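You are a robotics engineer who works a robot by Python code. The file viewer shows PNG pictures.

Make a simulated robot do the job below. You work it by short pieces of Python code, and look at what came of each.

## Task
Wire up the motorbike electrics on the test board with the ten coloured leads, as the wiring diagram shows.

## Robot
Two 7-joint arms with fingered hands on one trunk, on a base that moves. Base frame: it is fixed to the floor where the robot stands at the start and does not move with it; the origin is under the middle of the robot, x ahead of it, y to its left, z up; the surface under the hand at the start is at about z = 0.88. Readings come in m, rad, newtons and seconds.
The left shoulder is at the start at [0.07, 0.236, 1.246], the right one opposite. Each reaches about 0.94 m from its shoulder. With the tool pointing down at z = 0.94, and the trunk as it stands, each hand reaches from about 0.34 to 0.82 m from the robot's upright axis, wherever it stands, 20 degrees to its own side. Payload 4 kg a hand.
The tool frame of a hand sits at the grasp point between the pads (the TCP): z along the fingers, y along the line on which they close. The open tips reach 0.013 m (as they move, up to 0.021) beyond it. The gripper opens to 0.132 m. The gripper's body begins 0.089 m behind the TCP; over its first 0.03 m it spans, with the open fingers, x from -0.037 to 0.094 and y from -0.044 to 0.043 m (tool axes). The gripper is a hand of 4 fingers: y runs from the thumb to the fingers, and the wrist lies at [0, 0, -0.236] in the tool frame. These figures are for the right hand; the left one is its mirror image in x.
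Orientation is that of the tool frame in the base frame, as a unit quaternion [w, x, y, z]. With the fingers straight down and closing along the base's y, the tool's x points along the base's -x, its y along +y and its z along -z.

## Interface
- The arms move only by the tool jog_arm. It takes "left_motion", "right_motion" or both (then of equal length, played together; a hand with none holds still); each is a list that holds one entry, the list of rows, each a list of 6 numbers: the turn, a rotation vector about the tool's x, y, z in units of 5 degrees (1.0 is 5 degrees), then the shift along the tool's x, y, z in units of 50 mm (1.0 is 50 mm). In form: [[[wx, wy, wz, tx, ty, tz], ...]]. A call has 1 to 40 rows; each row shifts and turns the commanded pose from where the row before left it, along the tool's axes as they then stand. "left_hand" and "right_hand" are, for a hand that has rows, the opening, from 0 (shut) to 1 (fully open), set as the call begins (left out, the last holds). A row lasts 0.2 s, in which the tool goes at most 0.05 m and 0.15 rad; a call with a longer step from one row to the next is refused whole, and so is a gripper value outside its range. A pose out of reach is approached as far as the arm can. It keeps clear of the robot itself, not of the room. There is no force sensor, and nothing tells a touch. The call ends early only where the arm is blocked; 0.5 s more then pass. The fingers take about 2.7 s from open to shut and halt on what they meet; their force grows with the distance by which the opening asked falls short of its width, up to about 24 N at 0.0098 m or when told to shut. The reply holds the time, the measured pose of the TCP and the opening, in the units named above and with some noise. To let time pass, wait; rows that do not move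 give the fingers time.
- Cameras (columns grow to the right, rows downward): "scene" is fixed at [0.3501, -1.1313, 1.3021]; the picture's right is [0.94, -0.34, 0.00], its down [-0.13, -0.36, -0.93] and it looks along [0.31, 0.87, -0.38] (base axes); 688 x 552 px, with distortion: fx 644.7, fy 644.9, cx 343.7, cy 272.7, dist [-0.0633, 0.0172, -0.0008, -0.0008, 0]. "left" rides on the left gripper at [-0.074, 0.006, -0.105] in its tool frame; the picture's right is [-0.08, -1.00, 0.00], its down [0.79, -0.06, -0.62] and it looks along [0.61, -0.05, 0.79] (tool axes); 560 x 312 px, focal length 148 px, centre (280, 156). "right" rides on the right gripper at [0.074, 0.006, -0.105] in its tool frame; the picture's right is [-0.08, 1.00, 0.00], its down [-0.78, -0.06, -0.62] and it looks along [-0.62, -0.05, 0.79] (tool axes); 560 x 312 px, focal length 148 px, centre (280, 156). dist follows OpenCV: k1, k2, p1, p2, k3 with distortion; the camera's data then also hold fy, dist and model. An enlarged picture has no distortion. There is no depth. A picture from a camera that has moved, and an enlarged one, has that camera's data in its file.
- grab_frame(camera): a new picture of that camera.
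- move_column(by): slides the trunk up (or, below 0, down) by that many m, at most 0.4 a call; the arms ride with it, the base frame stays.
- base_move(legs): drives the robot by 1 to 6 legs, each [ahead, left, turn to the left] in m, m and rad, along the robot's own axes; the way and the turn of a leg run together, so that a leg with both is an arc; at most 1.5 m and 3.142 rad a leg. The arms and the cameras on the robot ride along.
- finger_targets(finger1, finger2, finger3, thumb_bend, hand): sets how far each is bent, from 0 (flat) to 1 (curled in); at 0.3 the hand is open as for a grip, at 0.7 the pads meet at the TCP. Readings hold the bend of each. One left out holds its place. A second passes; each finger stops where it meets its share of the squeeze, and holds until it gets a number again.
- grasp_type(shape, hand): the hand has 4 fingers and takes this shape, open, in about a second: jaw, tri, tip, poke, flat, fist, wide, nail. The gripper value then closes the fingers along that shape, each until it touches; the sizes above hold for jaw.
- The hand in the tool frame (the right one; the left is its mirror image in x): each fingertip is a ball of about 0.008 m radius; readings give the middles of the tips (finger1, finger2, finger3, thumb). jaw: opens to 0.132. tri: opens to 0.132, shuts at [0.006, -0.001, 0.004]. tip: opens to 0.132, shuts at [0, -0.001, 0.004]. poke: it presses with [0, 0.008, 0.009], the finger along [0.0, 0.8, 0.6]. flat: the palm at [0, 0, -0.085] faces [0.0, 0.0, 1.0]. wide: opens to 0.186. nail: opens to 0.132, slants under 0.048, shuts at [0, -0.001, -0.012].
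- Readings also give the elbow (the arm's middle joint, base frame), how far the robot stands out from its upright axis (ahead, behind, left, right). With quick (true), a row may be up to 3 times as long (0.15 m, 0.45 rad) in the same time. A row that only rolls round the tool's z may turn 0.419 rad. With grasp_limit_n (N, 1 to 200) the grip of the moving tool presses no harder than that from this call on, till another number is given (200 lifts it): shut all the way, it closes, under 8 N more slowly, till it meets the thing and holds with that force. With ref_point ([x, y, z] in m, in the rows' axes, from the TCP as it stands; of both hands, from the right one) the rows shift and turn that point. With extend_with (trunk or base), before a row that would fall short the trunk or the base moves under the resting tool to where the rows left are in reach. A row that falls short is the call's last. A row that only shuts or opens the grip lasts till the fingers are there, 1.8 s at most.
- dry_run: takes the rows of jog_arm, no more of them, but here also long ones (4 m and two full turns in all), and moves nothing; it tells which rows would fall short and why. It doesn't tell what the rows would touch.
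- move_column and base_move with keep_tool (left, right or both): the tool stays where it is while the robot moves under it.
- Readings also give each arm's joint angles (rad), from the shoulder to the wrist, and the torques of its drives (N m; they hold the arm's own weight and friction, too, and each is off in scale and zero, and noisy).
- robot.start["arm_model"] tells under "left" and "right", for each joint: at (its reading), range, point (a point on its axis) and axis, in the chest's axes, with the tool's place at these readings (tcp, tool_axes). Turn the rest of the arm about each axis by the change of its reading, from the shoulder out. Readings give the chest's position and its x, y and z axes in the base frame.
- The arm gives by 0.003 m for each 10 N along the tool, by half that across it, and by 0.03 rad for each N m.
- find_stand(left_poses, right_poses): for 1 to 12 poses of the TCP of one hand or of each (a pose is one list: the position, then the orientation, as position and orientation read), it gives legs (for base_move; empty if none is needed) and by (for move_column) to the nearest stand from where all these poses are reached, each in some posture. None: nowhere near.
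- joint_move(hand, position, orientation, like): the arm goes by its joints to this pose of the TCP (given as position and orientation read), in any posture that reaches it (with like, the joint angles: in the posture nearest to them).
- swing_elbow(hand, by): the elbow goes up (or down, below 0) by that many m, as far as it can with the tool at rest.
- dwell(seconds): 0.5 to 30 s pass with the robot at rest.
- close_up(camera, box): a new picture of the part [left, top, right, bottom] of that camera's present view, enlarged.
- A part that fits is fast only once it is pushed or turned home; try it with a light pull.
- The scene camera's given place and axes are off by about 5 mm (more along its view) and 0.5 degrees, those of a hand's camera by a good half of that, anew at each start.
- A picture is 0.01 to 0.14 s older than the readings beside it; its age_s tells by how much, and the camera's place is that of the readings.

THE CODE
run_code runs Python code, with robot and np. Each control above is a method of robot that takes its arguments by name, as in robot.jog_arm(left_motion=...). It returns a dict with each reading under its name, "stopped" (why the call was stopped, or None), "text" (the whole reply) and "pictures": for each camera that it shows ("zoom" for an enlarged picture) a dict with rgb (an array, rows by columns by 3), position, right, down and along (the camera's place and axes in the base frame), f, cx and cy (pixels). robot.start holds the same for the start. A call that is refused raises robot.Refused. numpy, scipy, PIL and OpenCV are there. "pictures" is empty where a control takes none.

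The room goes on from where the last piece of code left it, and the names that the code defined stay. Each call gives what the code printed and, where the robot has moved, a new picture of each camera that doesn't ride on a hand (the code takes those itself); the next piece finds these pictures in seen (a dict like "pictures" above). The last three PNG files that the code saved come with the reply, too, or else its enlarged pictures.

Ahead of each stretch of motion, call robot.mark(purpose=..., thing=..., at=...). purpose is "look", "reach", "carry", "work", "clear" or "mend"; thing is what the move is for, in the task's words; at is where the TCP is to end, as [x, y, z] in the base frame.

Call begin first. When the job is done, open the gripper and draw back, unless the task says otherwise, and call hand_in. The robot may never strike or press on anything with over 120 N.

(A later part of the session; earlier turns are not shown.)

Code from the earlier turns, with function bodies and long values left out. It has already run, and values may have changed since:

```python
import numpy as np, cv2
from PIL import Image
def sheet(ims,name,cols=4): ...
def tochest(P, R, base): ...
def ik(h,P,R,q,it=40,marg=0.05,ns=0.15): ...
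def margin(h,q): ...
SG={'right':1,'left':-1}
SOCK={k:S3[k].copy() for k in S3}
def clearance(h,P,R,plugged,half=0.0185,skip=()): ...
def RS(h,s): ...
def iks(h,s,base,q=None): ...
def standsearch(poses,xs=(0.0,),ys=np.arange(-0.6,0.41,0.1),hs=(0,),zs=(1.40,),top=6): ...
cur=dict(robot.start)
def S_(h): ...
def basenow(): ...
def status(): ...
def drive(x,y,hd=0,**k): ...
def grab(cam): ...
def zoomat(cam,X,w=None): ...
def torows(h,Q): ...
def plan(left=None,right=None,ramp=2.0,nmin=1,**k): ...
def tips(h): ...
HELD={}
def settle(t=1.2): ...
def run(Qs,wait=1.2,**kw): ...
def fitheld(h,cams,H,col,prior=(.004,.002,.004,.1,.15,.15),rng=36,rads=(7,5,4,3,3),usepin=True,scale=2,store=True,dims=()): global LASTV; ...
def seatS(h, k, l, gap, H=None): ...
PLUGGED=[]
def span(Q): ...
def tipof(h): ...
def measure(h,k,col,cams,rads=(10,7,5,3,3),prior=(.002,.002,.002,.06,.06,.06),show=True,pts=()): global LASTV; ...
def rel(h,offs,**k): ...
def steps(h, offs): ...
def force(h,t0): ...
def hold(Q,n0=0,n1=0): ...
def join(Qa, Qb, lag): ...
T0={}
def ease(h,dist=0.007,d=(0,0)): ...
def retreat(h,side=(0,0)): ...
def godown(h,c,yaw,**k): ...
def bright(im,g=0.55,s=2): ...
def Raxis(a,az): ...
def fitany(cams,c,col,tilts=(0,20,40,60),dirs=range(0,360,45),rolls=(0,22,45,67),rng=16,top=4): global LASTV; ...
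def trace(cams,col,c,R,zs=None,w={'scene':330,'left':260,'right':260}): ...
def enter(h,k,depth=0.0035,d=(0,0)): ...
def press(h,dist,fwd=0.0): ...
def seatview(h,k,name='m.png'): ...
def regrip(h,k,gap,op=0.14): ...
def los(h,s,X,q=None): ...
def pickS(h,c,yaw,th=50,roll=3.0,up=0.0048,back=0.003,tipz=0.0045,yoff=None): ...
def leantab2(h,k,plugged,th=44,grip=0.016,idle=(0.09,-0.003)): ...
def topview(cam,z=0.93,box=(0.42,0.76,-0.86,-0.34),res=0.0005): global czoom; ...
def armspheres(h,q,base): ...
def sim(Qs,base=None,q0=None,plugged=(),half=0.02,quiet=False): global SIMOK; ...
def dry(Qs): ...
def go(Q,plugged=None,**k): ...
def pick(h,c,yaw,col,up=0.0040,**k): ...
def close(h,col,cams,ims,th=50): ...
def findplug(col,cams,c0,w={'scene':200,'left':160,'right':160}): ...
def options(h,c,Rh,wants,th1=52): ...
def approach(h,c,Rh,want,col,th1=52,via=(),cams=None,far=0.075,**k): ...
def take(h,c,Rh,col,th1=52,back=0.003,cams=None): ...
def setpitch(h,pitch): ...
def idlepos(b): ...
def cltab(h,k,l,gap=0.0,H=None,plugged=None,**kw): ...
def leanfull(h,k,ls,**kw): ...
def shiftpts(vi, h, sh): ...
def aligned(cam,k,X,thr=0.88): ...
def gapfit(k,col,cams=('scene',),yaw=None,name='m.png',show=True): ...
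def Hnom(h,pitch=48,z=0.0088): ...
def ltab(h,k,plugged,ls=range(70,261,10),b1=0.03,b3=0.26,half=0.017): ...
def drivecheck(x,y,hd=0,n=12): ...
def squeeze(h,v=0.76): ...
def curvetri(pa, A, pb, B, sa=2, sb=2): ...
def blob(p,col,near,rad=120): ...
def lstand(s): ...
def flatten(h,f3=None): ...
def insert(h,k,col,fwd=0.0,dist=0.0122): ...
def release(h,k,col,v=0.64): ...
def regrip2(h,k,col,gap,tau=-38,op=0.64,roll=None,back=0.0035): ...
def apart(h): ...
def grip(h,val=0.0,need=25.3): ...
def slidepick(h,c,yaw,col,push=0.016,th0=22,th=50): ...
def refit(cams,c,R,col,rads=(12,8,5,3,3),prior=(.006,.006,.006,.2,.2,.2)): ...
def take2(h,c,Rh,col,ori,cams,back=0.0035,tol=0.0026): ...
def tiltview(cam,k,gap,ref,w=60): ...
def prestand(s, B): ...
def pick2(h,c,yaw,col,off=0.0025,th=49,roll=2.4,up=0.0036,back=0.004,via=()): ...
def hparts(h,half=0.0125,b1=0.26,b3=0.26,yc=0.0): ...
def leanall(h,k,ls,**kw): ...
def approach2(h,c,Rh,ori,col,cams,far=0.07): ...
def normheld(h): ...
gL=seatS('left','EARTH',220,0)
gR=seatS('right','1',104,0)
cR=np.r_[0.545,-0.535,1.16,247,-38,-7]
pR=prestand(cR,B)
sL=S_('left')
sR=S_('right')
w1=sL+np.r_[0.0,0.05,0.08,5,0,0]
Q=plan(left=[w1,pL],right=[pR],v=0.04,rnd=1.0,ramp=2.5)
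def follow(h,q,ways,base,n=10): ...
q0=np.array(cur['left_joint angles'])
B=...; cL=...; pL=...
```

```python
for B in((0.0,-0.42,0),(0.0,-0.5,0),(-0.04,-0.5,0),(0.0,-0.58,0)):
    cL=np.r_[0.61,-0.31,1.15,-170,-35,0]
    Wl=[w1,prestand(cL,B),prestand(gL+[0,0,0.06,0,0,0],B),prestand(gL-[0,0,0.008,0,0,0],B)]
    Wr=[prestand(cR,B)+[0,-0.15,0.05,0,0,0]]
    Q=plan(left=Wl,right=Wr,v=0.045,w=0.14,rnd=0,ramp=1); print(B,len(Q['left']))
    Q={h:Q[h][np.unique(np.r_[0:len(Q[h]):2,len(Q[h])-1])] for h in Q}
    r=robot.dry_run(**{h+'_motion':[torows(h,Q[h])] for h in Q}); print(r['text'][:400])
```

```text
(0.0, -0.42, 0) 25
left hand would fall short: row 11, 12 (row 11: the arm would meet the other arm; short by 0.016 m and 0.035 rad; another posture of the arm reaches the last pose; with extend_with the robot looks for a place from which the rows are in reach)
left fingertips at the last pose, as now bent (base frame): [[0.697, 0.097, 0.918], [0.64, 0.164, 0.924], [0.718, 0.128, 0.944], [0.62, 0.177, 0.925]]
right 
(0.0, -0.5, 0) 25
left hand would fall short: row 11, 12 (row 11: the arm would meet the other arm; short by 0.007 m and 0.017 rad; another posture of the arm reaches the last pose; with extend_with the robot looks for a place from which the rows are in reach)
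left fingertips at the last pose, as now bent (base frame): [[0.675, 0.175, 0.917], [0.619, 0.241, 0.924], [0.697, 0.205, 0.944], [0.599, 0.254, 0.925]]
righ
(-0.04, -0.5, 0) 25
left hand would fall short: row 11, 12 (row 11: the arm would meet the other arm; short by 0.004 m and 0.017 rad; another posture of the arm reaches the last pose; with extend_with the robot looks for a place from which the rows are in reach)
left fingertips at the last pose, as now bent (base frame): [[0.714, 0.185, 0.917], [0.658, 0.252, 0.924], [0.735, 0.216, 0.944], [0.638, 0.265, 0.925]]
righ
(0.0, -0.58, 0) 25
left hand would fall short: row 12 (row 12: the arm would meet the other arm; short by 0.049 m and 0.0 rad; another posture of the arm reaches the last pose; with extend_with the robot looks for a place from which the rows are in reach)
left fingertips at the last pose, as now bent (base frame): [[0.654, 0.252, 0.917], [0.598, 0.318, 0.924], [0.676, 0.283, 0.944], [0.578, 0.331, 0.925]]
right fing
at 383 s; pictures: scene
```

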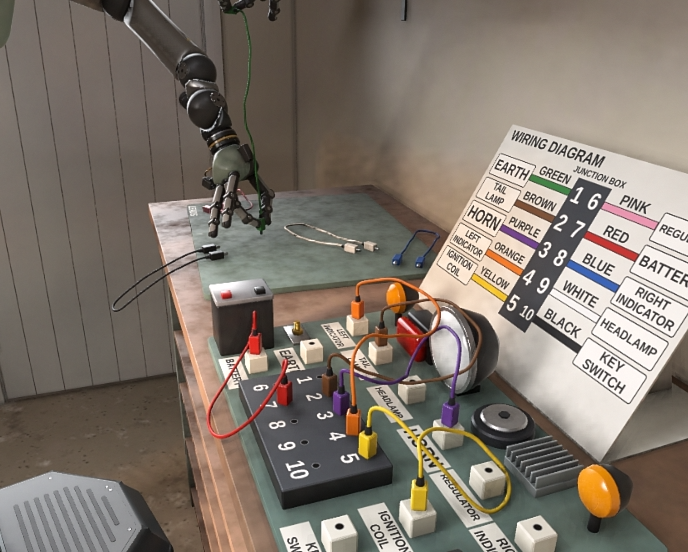

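```python
for B in((0.0,-0.42,0),(0.0,-0.5,0),(-0.04,-0.5,0)):
    cL=np.r_[0.61,-0.31,1.15,-170,-35,0]
    Wl=[w1,prestand(cL,B),prestand(gL+[0,0,0.06,0,0,0],B),prestand(gL-[0,0,0.008,0,0,0],B)]
    Wr=[prestand(cR,B)+[0,-0.33,0.05,-60,0,0]]
    Q=plan(left=Wl,right=Wr,v=0.045,w=0.14,rnd=0,ramp=1); print(B,len(Q['left']))
    r=robot.dry_run(**{h+'_motion':[torows(h,Q[h])] for h in Q}); print(r['text'][:300]); print([k for k in r.keys()])
```

```text
(0.0, -0.42, 0) 21
every row is in reach
left fingertips at the last pose, as now bent (base frame): [[0.697, 0.097, 0.918], [0.641, 0.164, 0.925], [0.718, 0.128, 0.944], [0.62, 0.177, 0.926]]
right fingertips at the last pose, as now bent (base frame): [[0.591, -0.178, 1.2], [0.636, -0.225, 1.206], [0.624, -0.164, 1.
['stopped', 'text', 'every row is in reach', 'left fingertips at the last pose, as now bent (base frame)', 'right fingertips at the last pose, as now bent (base frame)', 'pictures']
(0.0, -0.5, 0) 21
every row is in reach
left fingertips at the last pose, as now bent (base frame): [[0.676, 0.174, 0.917], [0.619, 0.241, 0.924], [0.697, 0.205, 0.944], [0.599, 0.254, 0.925]]
right fingertips at the last pose, as now bent (base frame): [[0.569, -0.101, 1.2], [0.615, -0.148, 1.206], [0.603, -0.087, 1
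['stopped', 'text', 'every row is in reach', 'left fingertips at the last pose, as now bent (base frame)', 'right fingertips at the last pose, as now bent (base frame)', 'pictures']
(-0.04, -0.5, 0) 21
every row is in reach
left fingertips at the last pose, as now bent (base frame): [[0.714, 0.185, 0.918], [0.658, 0.252, 0.924], [0.735, 0.216, 0.944], [0.638, 0.265, 0.925]]
right fingertips at the last pose, as now bent (base frame): [[0.608, -0.091, 1.2], [0.653, -0.137, 1.206], [0.641, -0.077, 1
['stopped', 'text', 'every row is in reach', 'left fingertips at the last pose, as now bent (base frame)', 'right fingertips at the last pose, as now bent (base frame)', 'pictures']
at 383 s; pictures: scene
```

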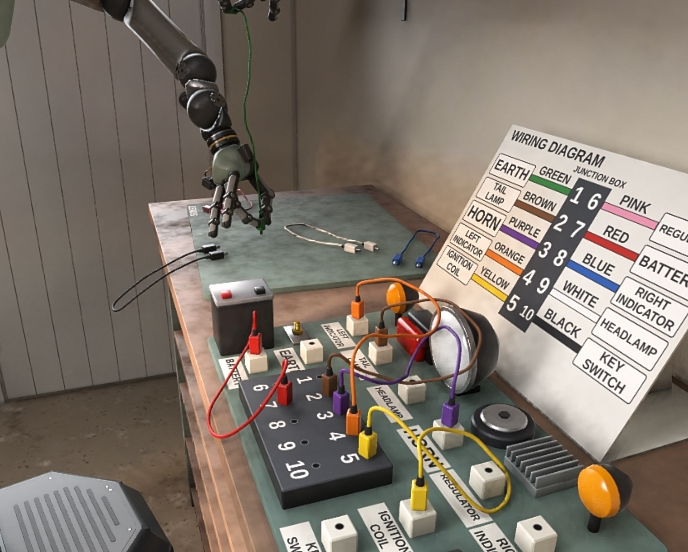

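```python
B=(-0.02,-0.48,0)
cR=np.r_[0.545,-0.57,1.16,245,-38,-7]; cL=np.r_[0.60,-0.32,1.16,-178,-35,0]
pR=prestand(cR,B); pL=prestand(cL,B); print(pR,pL)
w1=sL+np.r_[0.0,0.07,0.07,5,0,0]; w2=np.r_[pL[0],pL[1]-0.06,1.10,pL[3]-25,-35,0]
Q=plan(left=[w1,w2,pL],right=[pR],v=0.04,rnd=1.0,ramp=2.5); span(Q); sim(Q,plugged=PLUGGED); dry(Q)
```

```text
[  0.6544   0.1192   1.16   260.6526 -38.      -7.    ] [   0.6399    0.3747    1.16   -162.3474  -35.        0.    ]
span [0.37 0.36 0.35 0.33 0.31 0.29 0.27 0.26 0.25 0.23 0.23 0.22 0.21 0.21 0.2  0.2  0.21 0.21 0.21 0.22 0.22 0.22 0.23 0.24 0.24 0.25 0.25]
left rows 26 joint margin min 0.14 end 0.15 | hand 0.021 mat at 0 | arm 0.142 mat at 0 q [ 1.63  0.66 -1.65  1.91 -1.32 -0.55  1.23]
right rows 26 joint margin min 0.11 end 0.69 | hand 0.052 shelf at 7 | arm 0.051 shelf at 7 q [ 1.72  0.85 -1.86  1.83 -0.73  0.27 -0.1 ]
arm-arm 0.059 at 12, end 0.129
dry ok
at 383 s; pictures: scene
```

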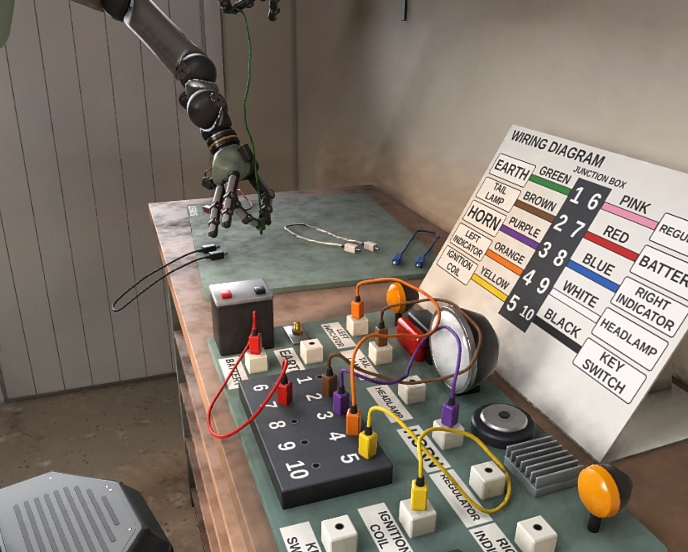

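```python
wr=sR+0.35*(pR-sR); wr[0]=0.575; wr[2]=1.235
Q=plan(left=[w1,w2,pL],right=[wr,pR],v=0.04,rnd=1.0,ramp=2.5); span(Q)
robot.mark(purpose='carry',thing='green lead',at=[float(x) for x in gR[:3]])
if go(Q,wait=0.2):
    drivecheck(*B)
    ims=[bright(grab(k)['rgb'],0.8,1) for k in('left','right')]; sheet(ims,'t.png',2)
```

```text
span [0.37 0.36 0.35 0.32 0.3  0.28 0.26 0.24 0.23 0.22 0.21 0.2  0.2  0.19 0.19 0.2  0.2  0.2  0.21 0.21 0.22 0.22 0.23 0.24 0.24 0.25 0.25]
left rows 26 joint margin min 0.14 end 0.15 | hand 0.021 mat at 0 | arm 0.142 mat at 0 q [ 1.63  0.66 -1.65  1.91 -1.32 -0.55  1.23]
right rows 26 joint margin min 0.13 end 0.69 | hand 0.067 shelf at 6 | arm 0.066 shelf at 6 q [ 1.71  0.85 -1.85  1.82 -0.73  0.26 -0.11]
arm-arm 0.043 at 11, end 0.129
dry ok
left at [   0.6419    0.3776    1.1586 -162.4493  -34.9346    0.3379] err mm [ 1.9  2.9 -1.4] deg [-0.1   0.07  0.34] settled [ 1.4  0.4 -0.2] open 0.0109 t 389.6
right at [  0.652    0.1196   1.1595 260.3396 -38.0071  -7.3098] err mm [-2.4  0.4 -0.5] deg [-0.31 -0.01 -0.31] settled [-2.   0.3 -1. ] open 0.0095 t 389.6
[('left', (0.175, 'bat', np.float64(1.0))), ('right', (0.08, 'shelf', np.float64(0.0)))]
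at 390 s; pictures: scene, t.png
```

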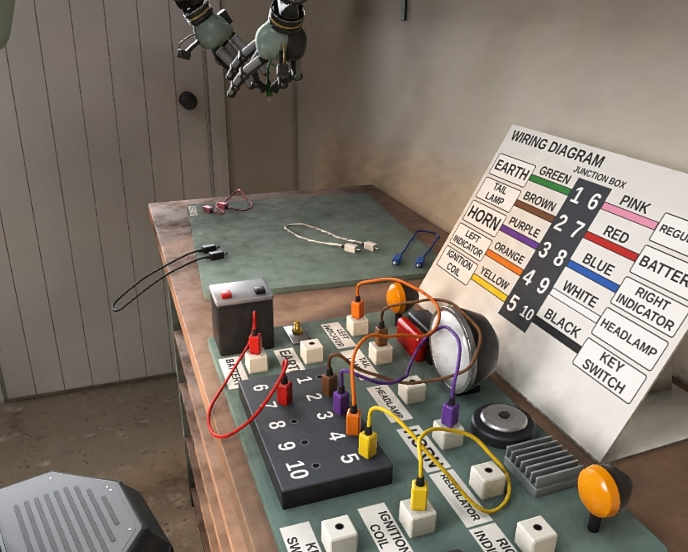

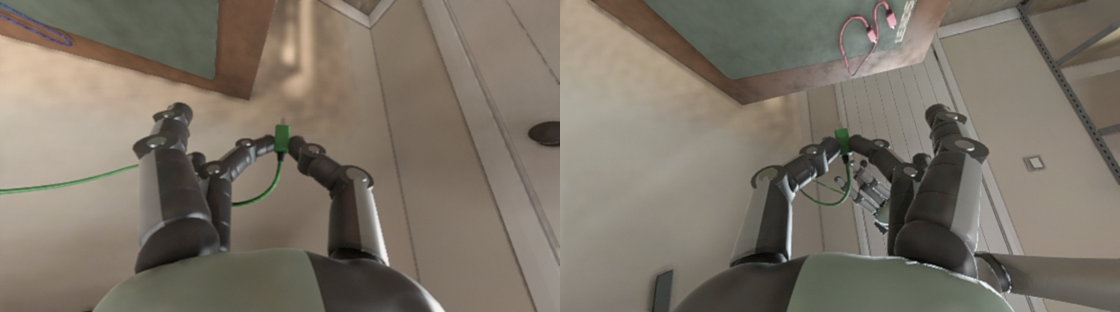

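```python
a=robot.close_up(camera='scene',box=[170,0,330,128])['pictures']['zoom']['rgb']
b=robot.close_up(camera='left',box=[100,80,380,236])['pictures']['zoom']['rgb']
c_=robot.close_up(camera='right',box=[180,80,420,214])['pictures']['zoom']['rgb']
sheet([bright(a,0.7,1),bright(b,0.7,1),bright(c_,0.7,1)],'t.png',3)
```

```text
at 390 s; pictures: none, as the robot has not moved
```

View /tmp/t.png

```text
The path /tmp/t.png does not exist. Please provide a valid path.
```

```python
import os; print(os.getcwd(), a.shape,b.shape)
sheet([bright(a,0.7,1),bright(b,0.7,1),bright(c_,0.7,1)],'u.png',3)
```

```text
/workdir/runs/start0 (548, 688, 3) (312, 560, 3)
at 390 s; pictures: none, as the robot has not moved
```

```python
import time
print([(f,os.path.getmtime(f)-time.time(),os.path.getsize(f)) for f in os.listdir('.') if f in('t.png','u.png','m.png')])
print(Image.open('u.png').size)
```

```text
[('t.png', -19.992385625839233, 896071), ('u.png', -11.136406660079956, 896071), ('m.png', -430.6123948097229, 1062662)]
(2064, 548)
at 390 s; pictures: none, as the robot has not moved
```

View /workdir/runs/start0/u.png

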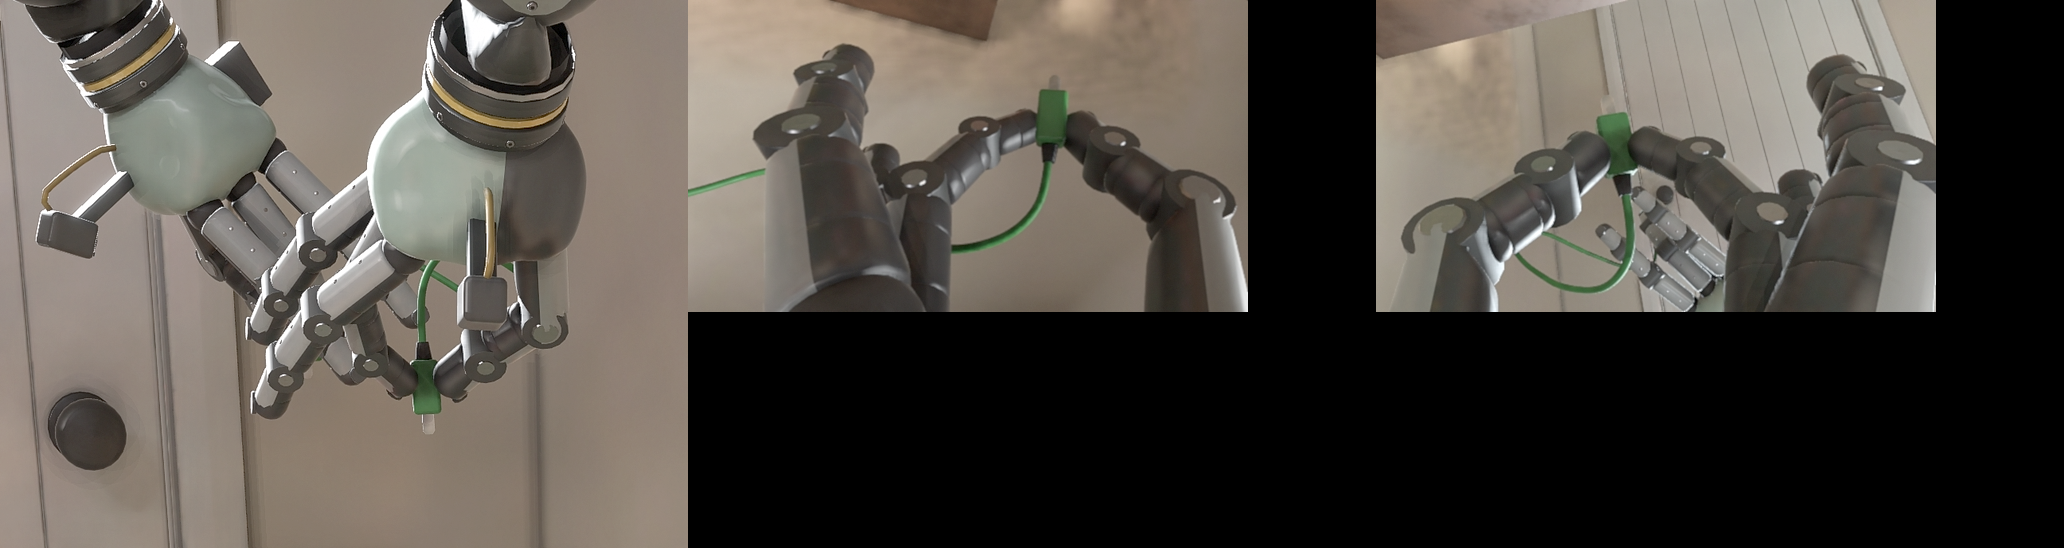

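```python
r=drive(*B); print(r.get('stopped')); settle(0.6); status()
ims=fitheld('right',('right','scene'),HELD['right'],'green',rng=24)+fitheld('left',('left','scene'),HELD['left'],'green',rng=24); normheld('left'); normheld('right')
sheet(ims,'t.png',4)
ims=[bright(grab(k)['rgb'],0.8,1) for k in('left','right')]; sheet(ims,'m.png',2)
```

```text
None
t 392.9 base [-0.0245, -0.4928, -0.006] chest [-0.0163, -0.4866, 1.4281]
left [   0.608    -0.331     1.1576 -178.3492  -34.9623    0.1557] open 0.0108 q [ 1.78  0.64 -1.83  1.93 -1.21 -0.49  1.28]
right [  0.5451  -0.5811   1.1596 244.4182 -37.8826  -7.2839] open 0.0093 q [ 1.94  0.8  -2.17  1.87 -0.51  0.31  0.  ]
green right c [ 0.5424 -0.571   1.1532] axis [ 0.0253 -0.011  -0.9996] | in tool mm [-2.4  5.5 10.7] pitch 51.8 side -7.3 offs [[1.1, -0.2, 0.4]] e 0.60 []
green left c [ 0.6091 -0.3306  1.1507] axis [-0.0126  0.0318 -0.9994] | in tool mm [-3.  -0.4  6.3] pitch 54.4 side -2.0 offs [[0.0, -0.0, 0.0]] e 0.27 []
at 393 s; pictures: scene, t.png, m.png
```

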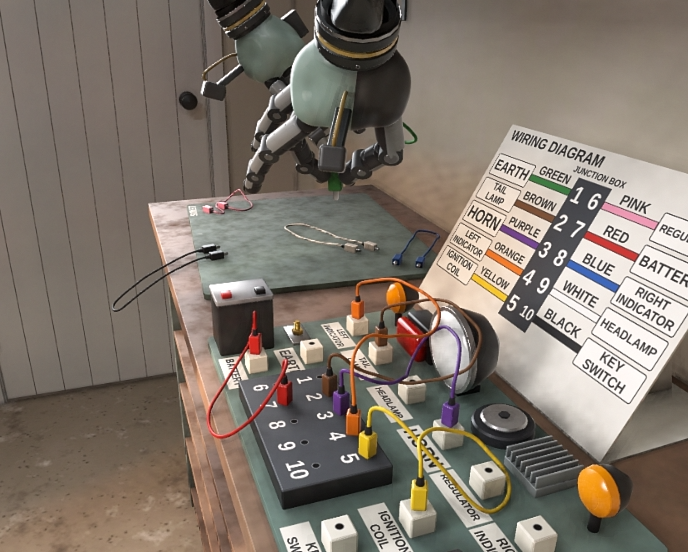

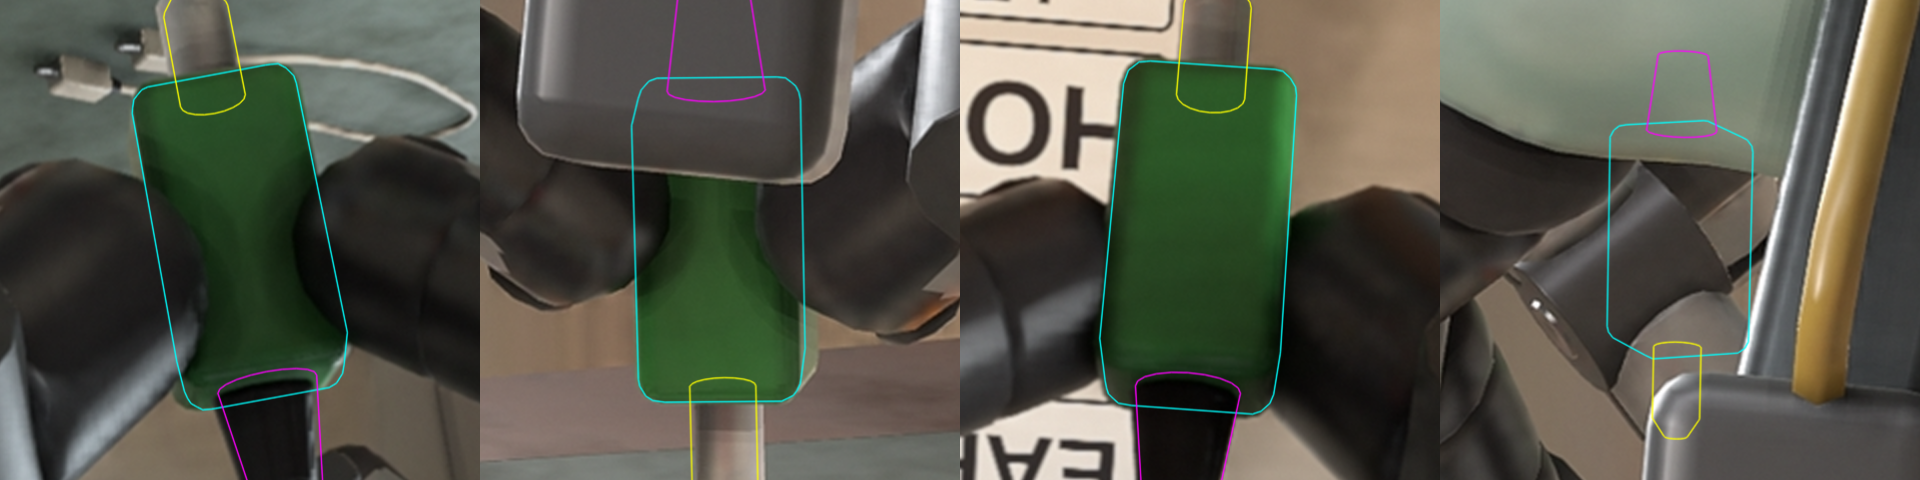

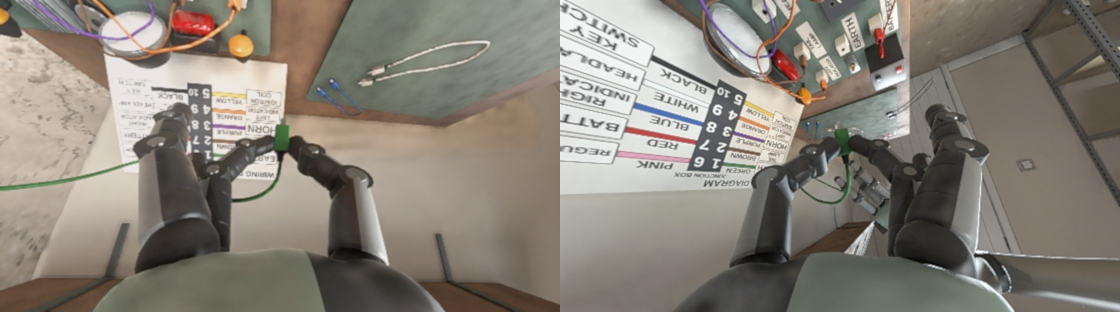

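```python
def camproj(h,s,X):
    sg=SG[h]; R=RS(h,s); o=s[:3]+R@[0.074*sg,0.006,-0.105]
    r_=R@[-0.08,1.0*sg,0]; d_=R@[-0.785*sg,-0.06,-0.62]; a_=R@[-0.615*sg,-0.05,0.79]; v=X-o
    return np.round([280+148*(v@r_)/(v@a_),156+148*(v@d_)/(v@a_),np.linalg.norm(v)*1000])
for s in([0.61,-0.35,1.06,-178,-35,0],[0.61,-0.35,1.05,-190,-20,0],[0.62,-0.35,1.04,-195,-25,0],[0.61,-0.34,1.04,-200,-30,0],[0.61,-0.34,1.04,-210,-35,0]):
    s=np.array(s,float); print(s,camproj('left',s,SOCK['1']+[0,0,0.015]),clearance('left',s[:3],RS('left',s),PLUGGED))
leanall('right','1',range(94,120,4),b1=0.03,b3=0.26,half=0.0125,yc=0.005)
for l in(98,104,110,116): print(l,los('right',seatS('right','1',l,0.018),SOCK['1']+[0,0,0.004]),los('right',seatS('right','1',l,0.018),SOCK['1']+[0,0,0.02]))
```

```text
[   0.61   -0.35    1.06 -178.    -35.      0.  ] [ -20. -130.  249.] (np.float64(0.0913495790599326), 'pLIND')
[   0.61   -0.35    1.05 -190.    -20.      0.  ] [ 96.  20. 276.] (np.float64(0.0803973038239531), 'bat')
[   0.62   -0.35    1.04 -195.    -25.      0.  ] [ 78.  21. 270.] (np.float64(0.07572301505603599), 'bat')
[   0.61   -0.34    1.04 -200.    -30.      0.  ] [ 92.  45. 282.] (np.float64(0.06313125939395364), 'bat')
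[   0.61   -0.34    1.04 -210.    -35.      0.  ] [119.  66. 294.] (np.float64(0.05538257673156142), 'bat')
r 1 94 f2 10p7 th 15p2 f1 16p7 body 9p5
r 1 98 f2 10p7 th 14p2 f1 17p7 body 8p5
r 1 102 f2 10p7 th 12p2 f1 18p7 body 10p5
r 1 106 f2 11p7 th 10p2 f1 19p7 body 15p5
r 1 110 f2 12p7 th 8p2 f1 20jb
r 1 114 f2 13p7 th 6p2 f1 20jb
r 1 118 f2 15p7 th 4p2 f1 19jb
98 0.007 0.008
104 -0.002 0.009
110 -0.002 0.0
116 0.001 0.005
at 393 s; pictures: none, as the robot has not moved
```

```python
l=106; hov=seatS('right','1',l,0.018); print(hov)
robot.mark(purpose='carry',thing='green plug to socket 1',at=[float(x) for x in hov[:3]])
flatten('right')
wL=np.r_[0.615,-0.335,1.04,-200,-28,0]
Q=plan(right=[hov+[0,0,0.08,0,0,0],hov],left=[wL],v=0.03,rnd=0.8,ramp=2.5); span(Q)
if go(Q,wait=0.8):
    measure('right','1','green',('right','left','scene'),rads=(14,10,7,5,3,3),prior=(.003,.003,.003,.06,.1,.06))
```

```text
[  0.5434  -0.5434   0.9531 248.7888 -37.8081  -9.2818]
right [0.04, 0.65, 0.26, 0.71] [[0.0, 0.017, 0.0047], [-0.0007, -0.0073, 0.0021]]
span [0.25 0.25 0.24 0.24 0.23 0.22 0.22 0.22 0.23 0.23 0.23]
left rows 10 joint margin min 0.27 end 0.58 | hand 0.067 bat at 10 | arm 0.191 bat at 10 q [ 1.48  0.7  -1.8   1.7  -0.89 -0.38  0.55]
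right rows 10 joint margin min 0.45 end 0.71 | hand 0.017 p2 at 10 | arm 0.132 head at 10 q [ 1.28  0.62 -1.85  1.45 -0.56  0.24 -0.43]
arm-arm 0.128 at 7, end 0.133
dry ok
left at [   0.6148   -0.3343    1.0395 -199.7537  -28.0062   -0.0087] err mm [-0.2  0.7 -0.5] deg [ 0.25 -0.01 -0.01] settled [ 0.6  0.4 -0. ] open 0.0107 t 396.9
right at [  0.5428  -0.5426   0.9534 248.7568 -37.9311  -9.3155] err mm [-0.5  0.8  0.3] deg [-0.03 -0.12 -0.03] settled [-0.6  0.3  0.3] open 0.095 t 396.9
   right no hole 0.78
   left hole 0.97 [ 0.1 -0.1  0.2]
   scene no hole 0.66
right 1 tip-hole mm [-1.   0.   8.7] axis [-0.04  -0.013 -0.999] gap 18.5 | in tool [-2.2  5.  10.3] pitch 50.4 side -5.3 e 0.54
at 397 s; pictures: scene, m.png
```

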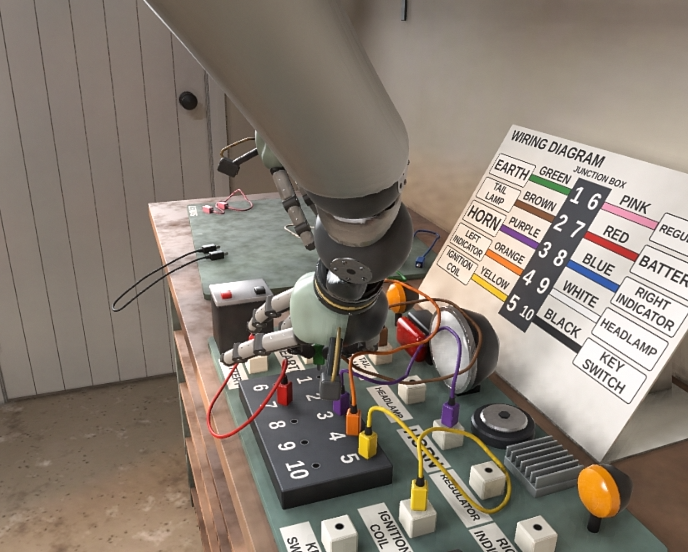

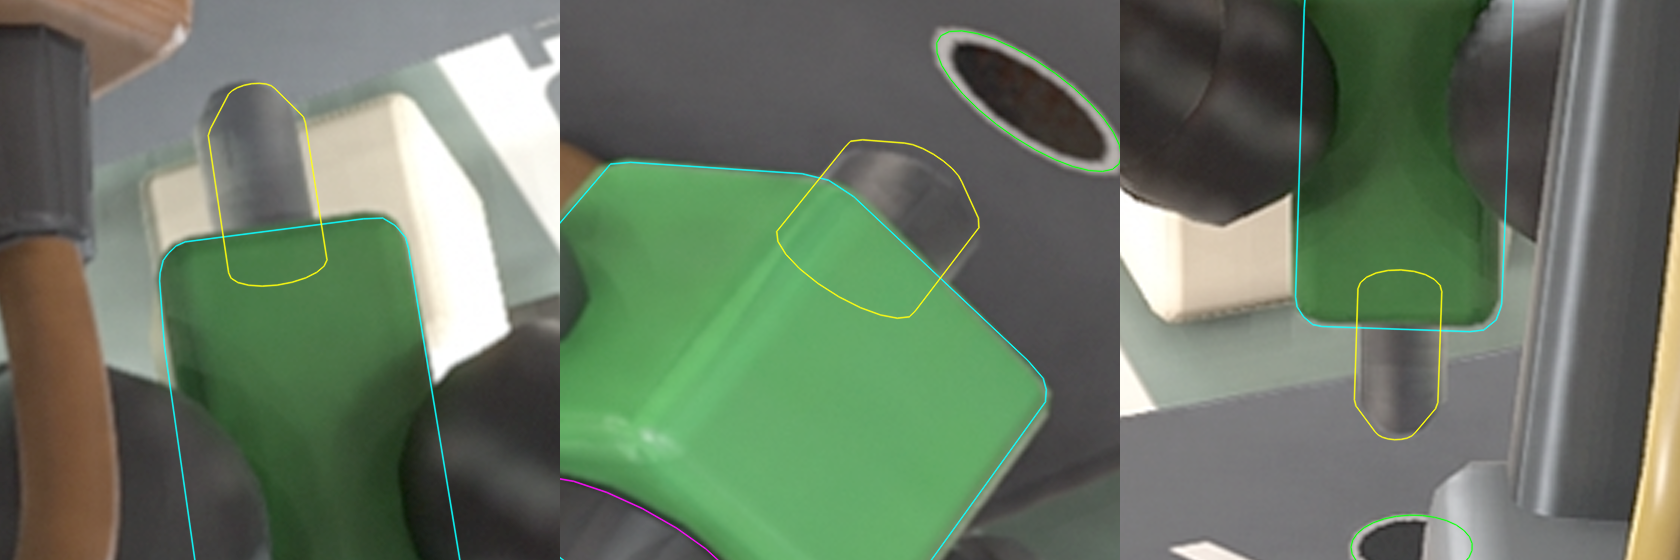

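```python
insert('right','1','green',fwd=0.0012,dist=0.013)
ims=gapfit('1','green',cams=('left','scene'))
```

```text
right at [  0.5421  -0.5429   0.9438 250.4238 -39.2561  -6.7152] err mm [-0.6  0.2  2.6] deg [0.14 0.18 0.2 ] settled [-1.2 -1.8  0.6] open 0.0952 t 398.0
force [ 2.4  3.7 -5.6]
tip-hole [-0.6  0.1 -1. ]
NOT PRESSED
1 green gap 6.8 xy [-0.4 -0.1] axis [ 0.015  0.001 -1.   ] e 0.60 [[1.3, -0.2, 0.3]]
at 398 s; pictures: scene, t.png, m.png
```

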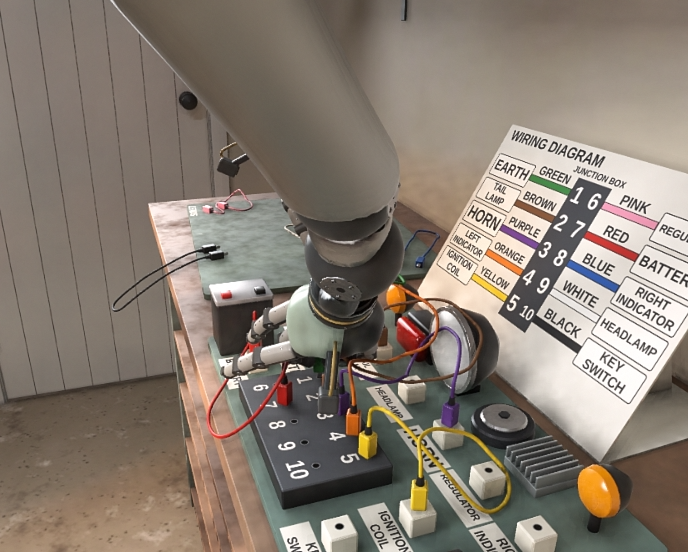

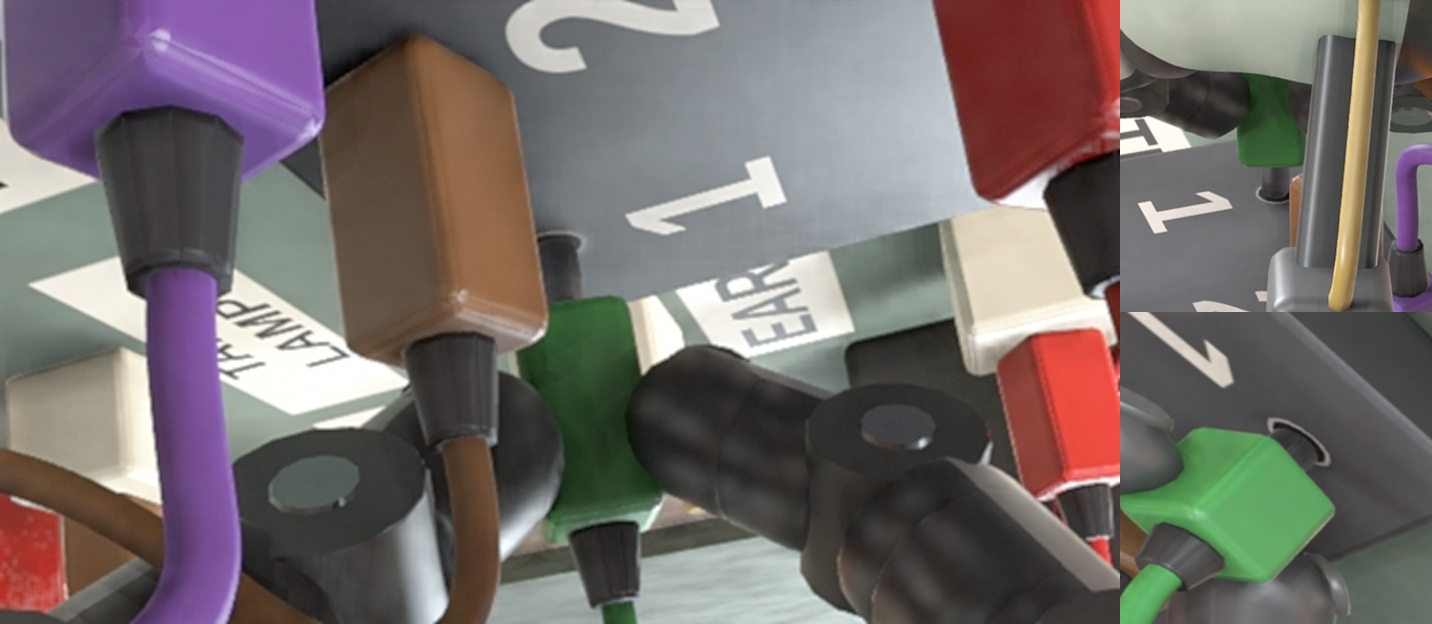

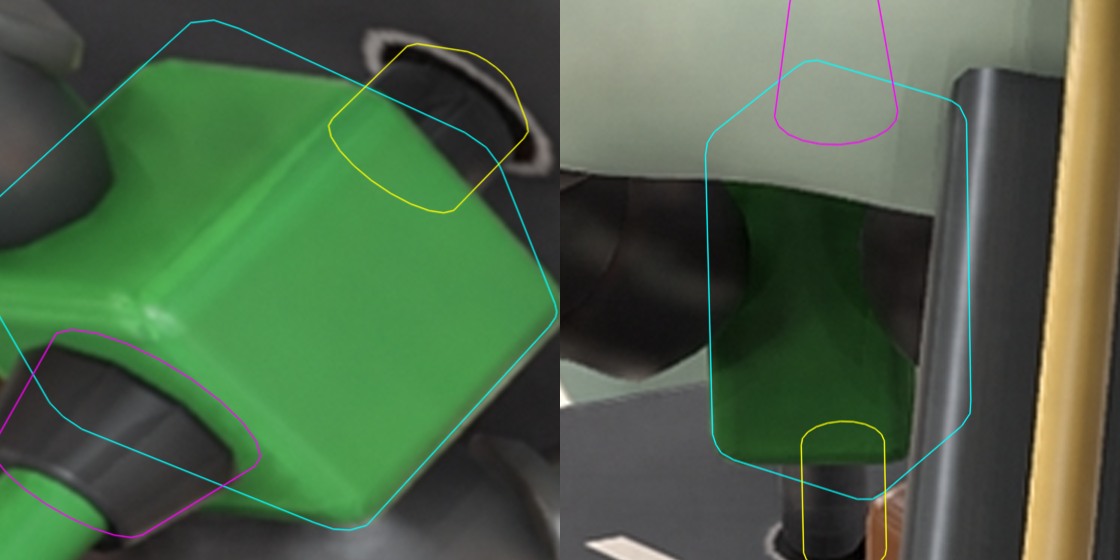

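```python
ims=measure('right','1','green',('right','left','scene'),rads=(7,5,3,3),prior=(.002,.002,.002,.06,.1,.06))
print(force('right',T0['right']))
p=zoomat('scene',SOCK['4']+[0,0,0.03],150); Image.fromarray(bright(p['rgb'],0.7,1)).save('t.png')
```

```text
right no hole 0.62
   left no hole 0.74
   scene no hole 0.70
right 1 tip-hole mm [-0.5  0.7 -1. ] axis [ 0.005  0.018 -1.   ] gap 8.8 | in tool [-2.3  5.  10.5] pitch 51.6 side -5.2 e 0.49
[ 2.4  3.7 -5.6]
at 398 s; pictures: m.png, t.png
```

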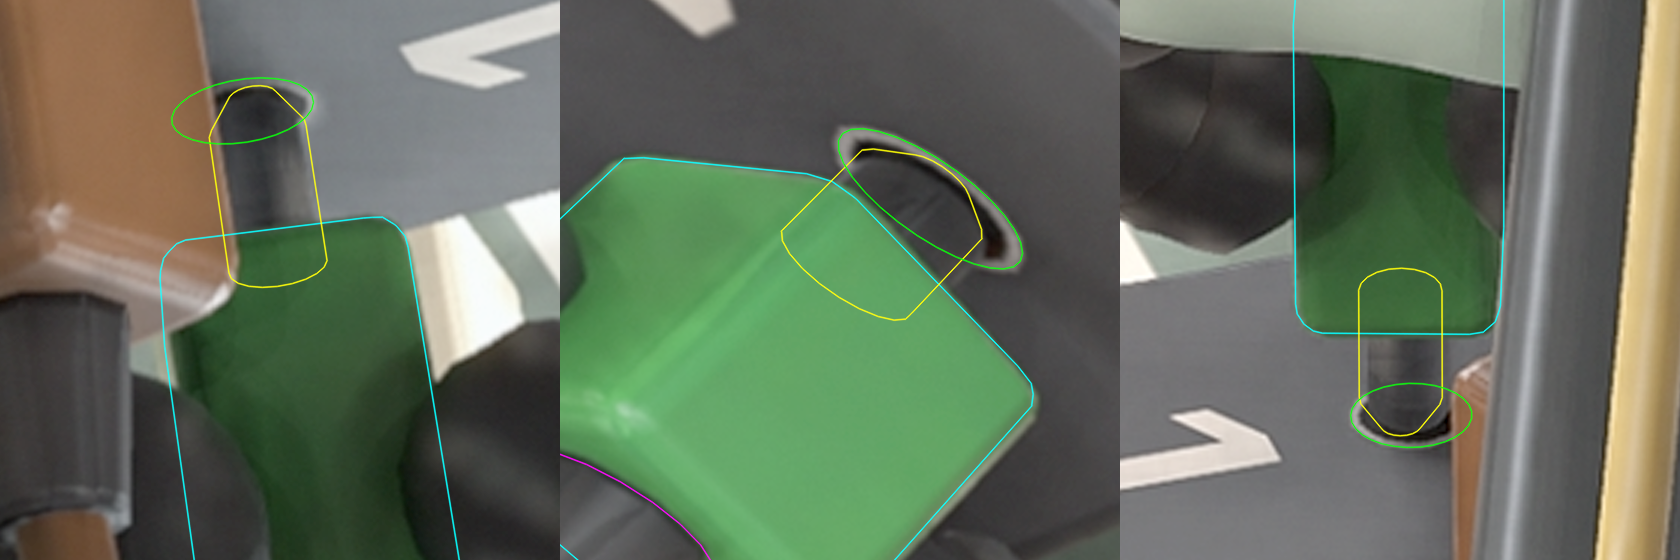

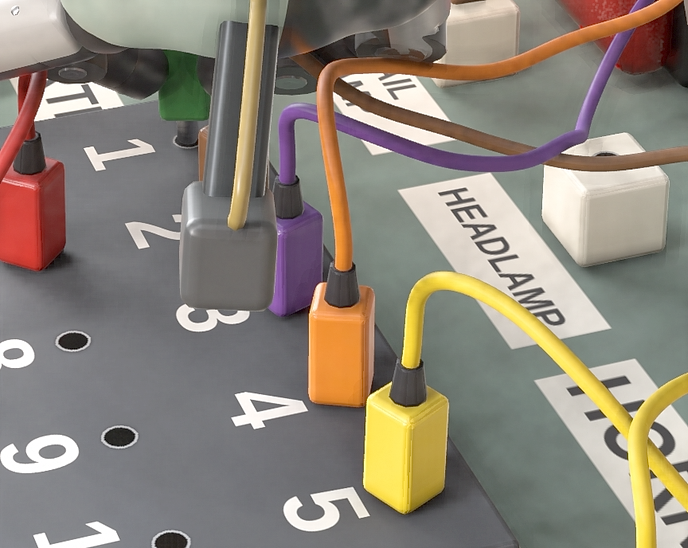

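```python
h='right'
run(steps(h,[[0.0004,-0.0003,-0.0025],[0.0005,-0.0003,-0.0055]]),wait=0.5); print(force(h,T0[h]),((tipof(h)-SOCK['1'])*1000).round(1))
seatview(h,'1','t.png')
```

```text
right at [  0.5442  -0.5438   0.94   250.3393 -39.5264  -7.008 ] err mm [ 1.5 -0.6  1.7] deg [-0.08 -0.27 -0.29] settled [ 1.4 -0.4  1. ] open 0.0952 t 398.6
[ 3.5  1.7 -9.1] [ 1.5 -0.  -4.7]
at 399 s; pictures: scene, t.png
```

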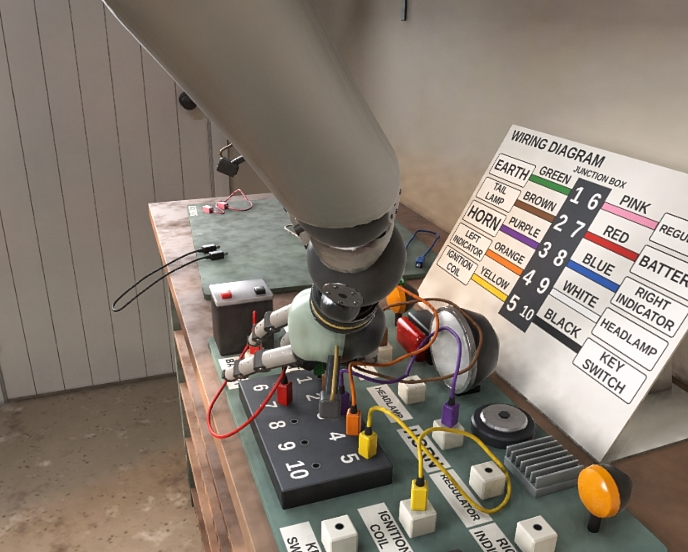

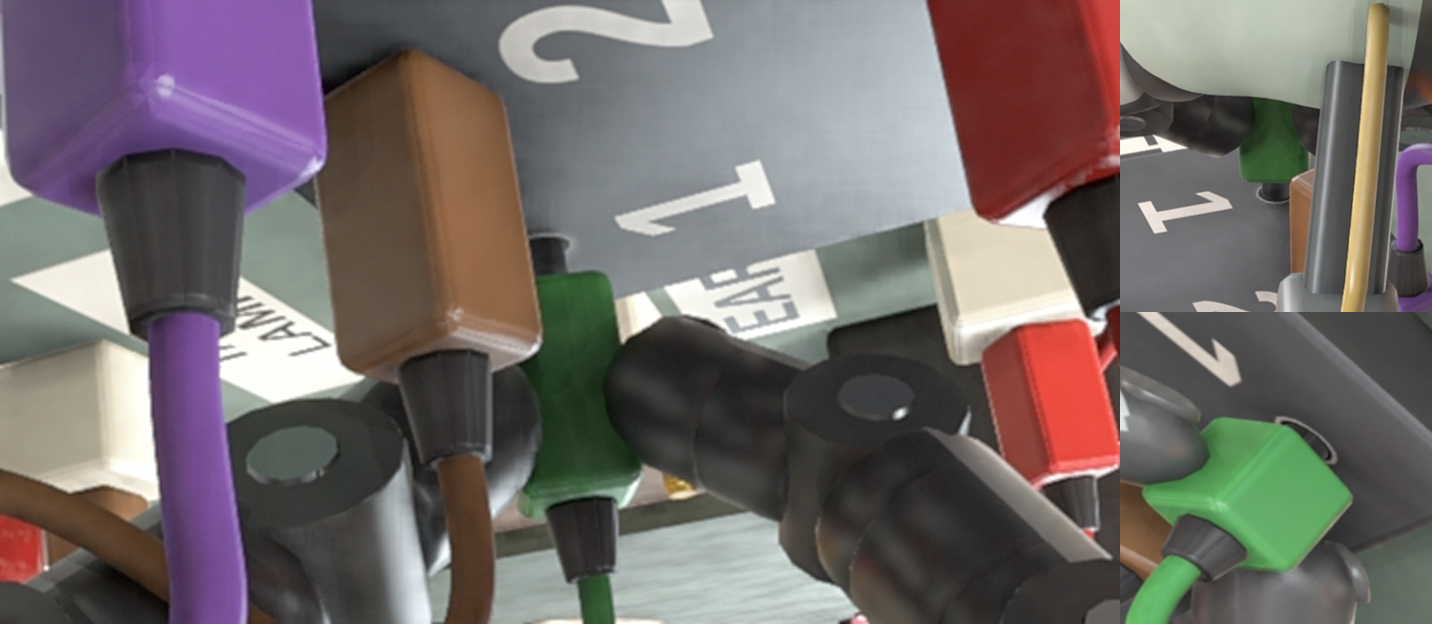

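```python
p=zoomat('left',SOCK['1']+[-0.02,-0.02,0.03],200); q=zoomat('scene',SOCK['6']+[0,0,0.04],170)
sheet([bright(p['rgb'],0.7,2),bright(q['rgb'],0.7,1)],'t.png',2)
print(cur['right_bend'],tips('right').round(4))
ims=measure('right','1','green',('right','left','scene'),rads=(7,5,3,3),prior=(.002,.002,.002,.06,.1,.06))
```

```text
[0.04, 0.64, 0.26, 0.71] [[ 0.4404 -0.5413  0.9437]
 [ 0.5283 -0.5364  0.938 ]
 [ 0.4748 -0.5051  0.9602]
 [ 0.5501 -0.5443  0.938 ]]
   right no hole 0.56
   left no hole 0.56
   scene no hole 0.71
right 1 tip-hole mm [ 0.4  1.  -4.8] axis [ 0.     0.001 -1.   ] gap 5.0 | in tool [-3.1  6.4 11.4] pitch 50.3 side -5.4 e 0.53
at 399 s; pictures: m.png
```

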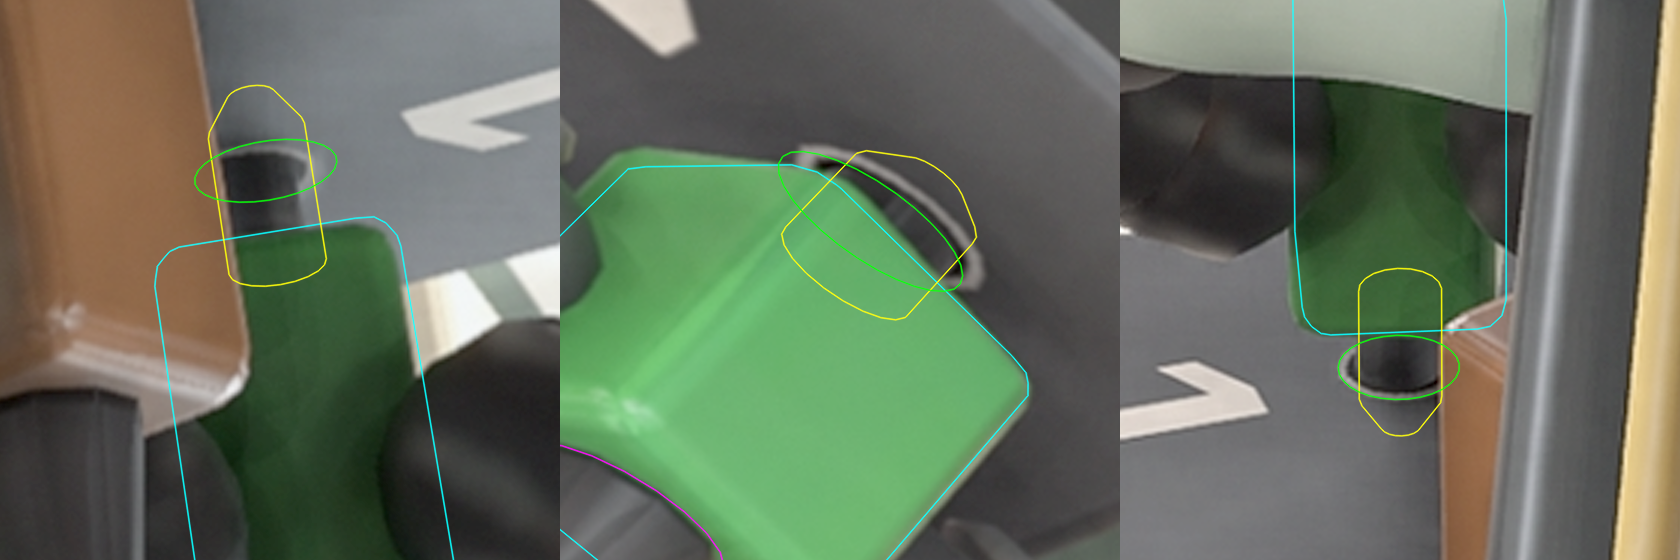

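View /workdir/runs/start0/t.png

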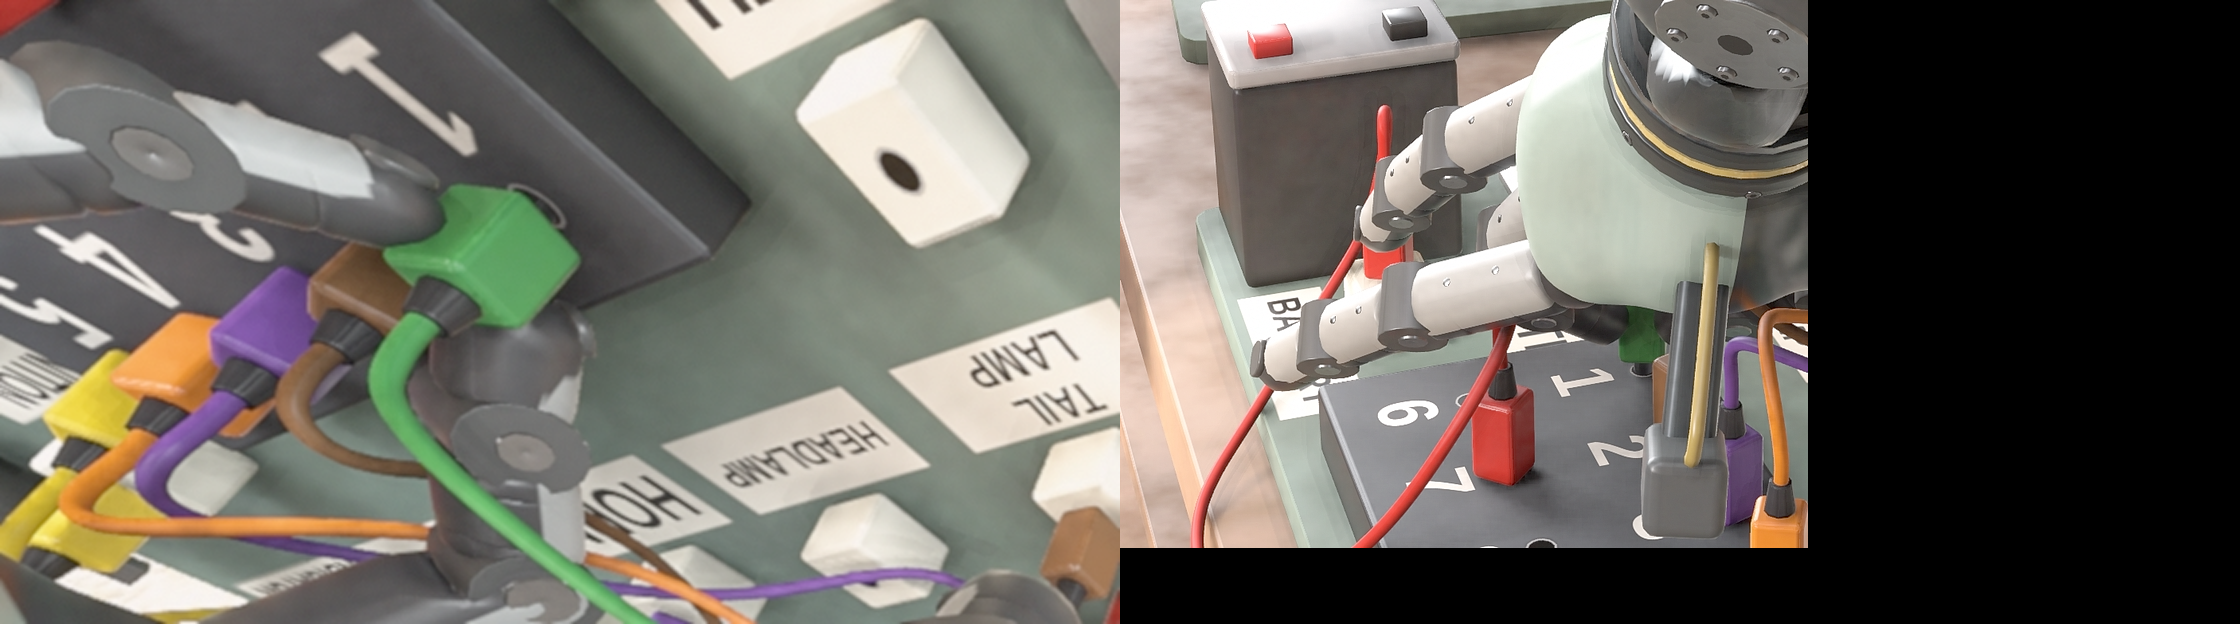

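```python
_sheet=sheet
def sheet(ims,name,cols=4):
    _sheet(ims,name,cols); im=Image.open(name)
    if max(im.size)>1920: k=1920/max(im.size); im.resize((int(im.size[0]*k),int(im.size[1]*k)),Image.LANCZOS).save(name)
press('right',0.0095,0.001); seatview('right','1','t.png')
ims=measure('right','1','green',('right','left','scene'),rads=(10,7,5,3,3),prior=(.003,.003,.003,.06,.1,.06))
```

```text
right at [  0.5437  -0.5436   0.9322 250.3278 -39.6547  -7.0558] err mm [-0.8 -0.8  1.7] deg [-0.01 -0.13 -0.05] settled [-0.5 -1.1 -0.6] open 0.0949 t 399.7
force [  6.2   6.1 -19.9] dz -7.8
   right no hole 0.36
   left no hole 0.23
   scene no hole 0.53
right 1 tip-hole mm [  0.    1.3 -11.4] axis [-0.021  0.077 -0.997] gap -1.7 | in tool [-2.8  5.6  9.6] pitch 54.1 side -3.1 e 0.39
at 400 s; pictures: scene, t.png, m.png
```

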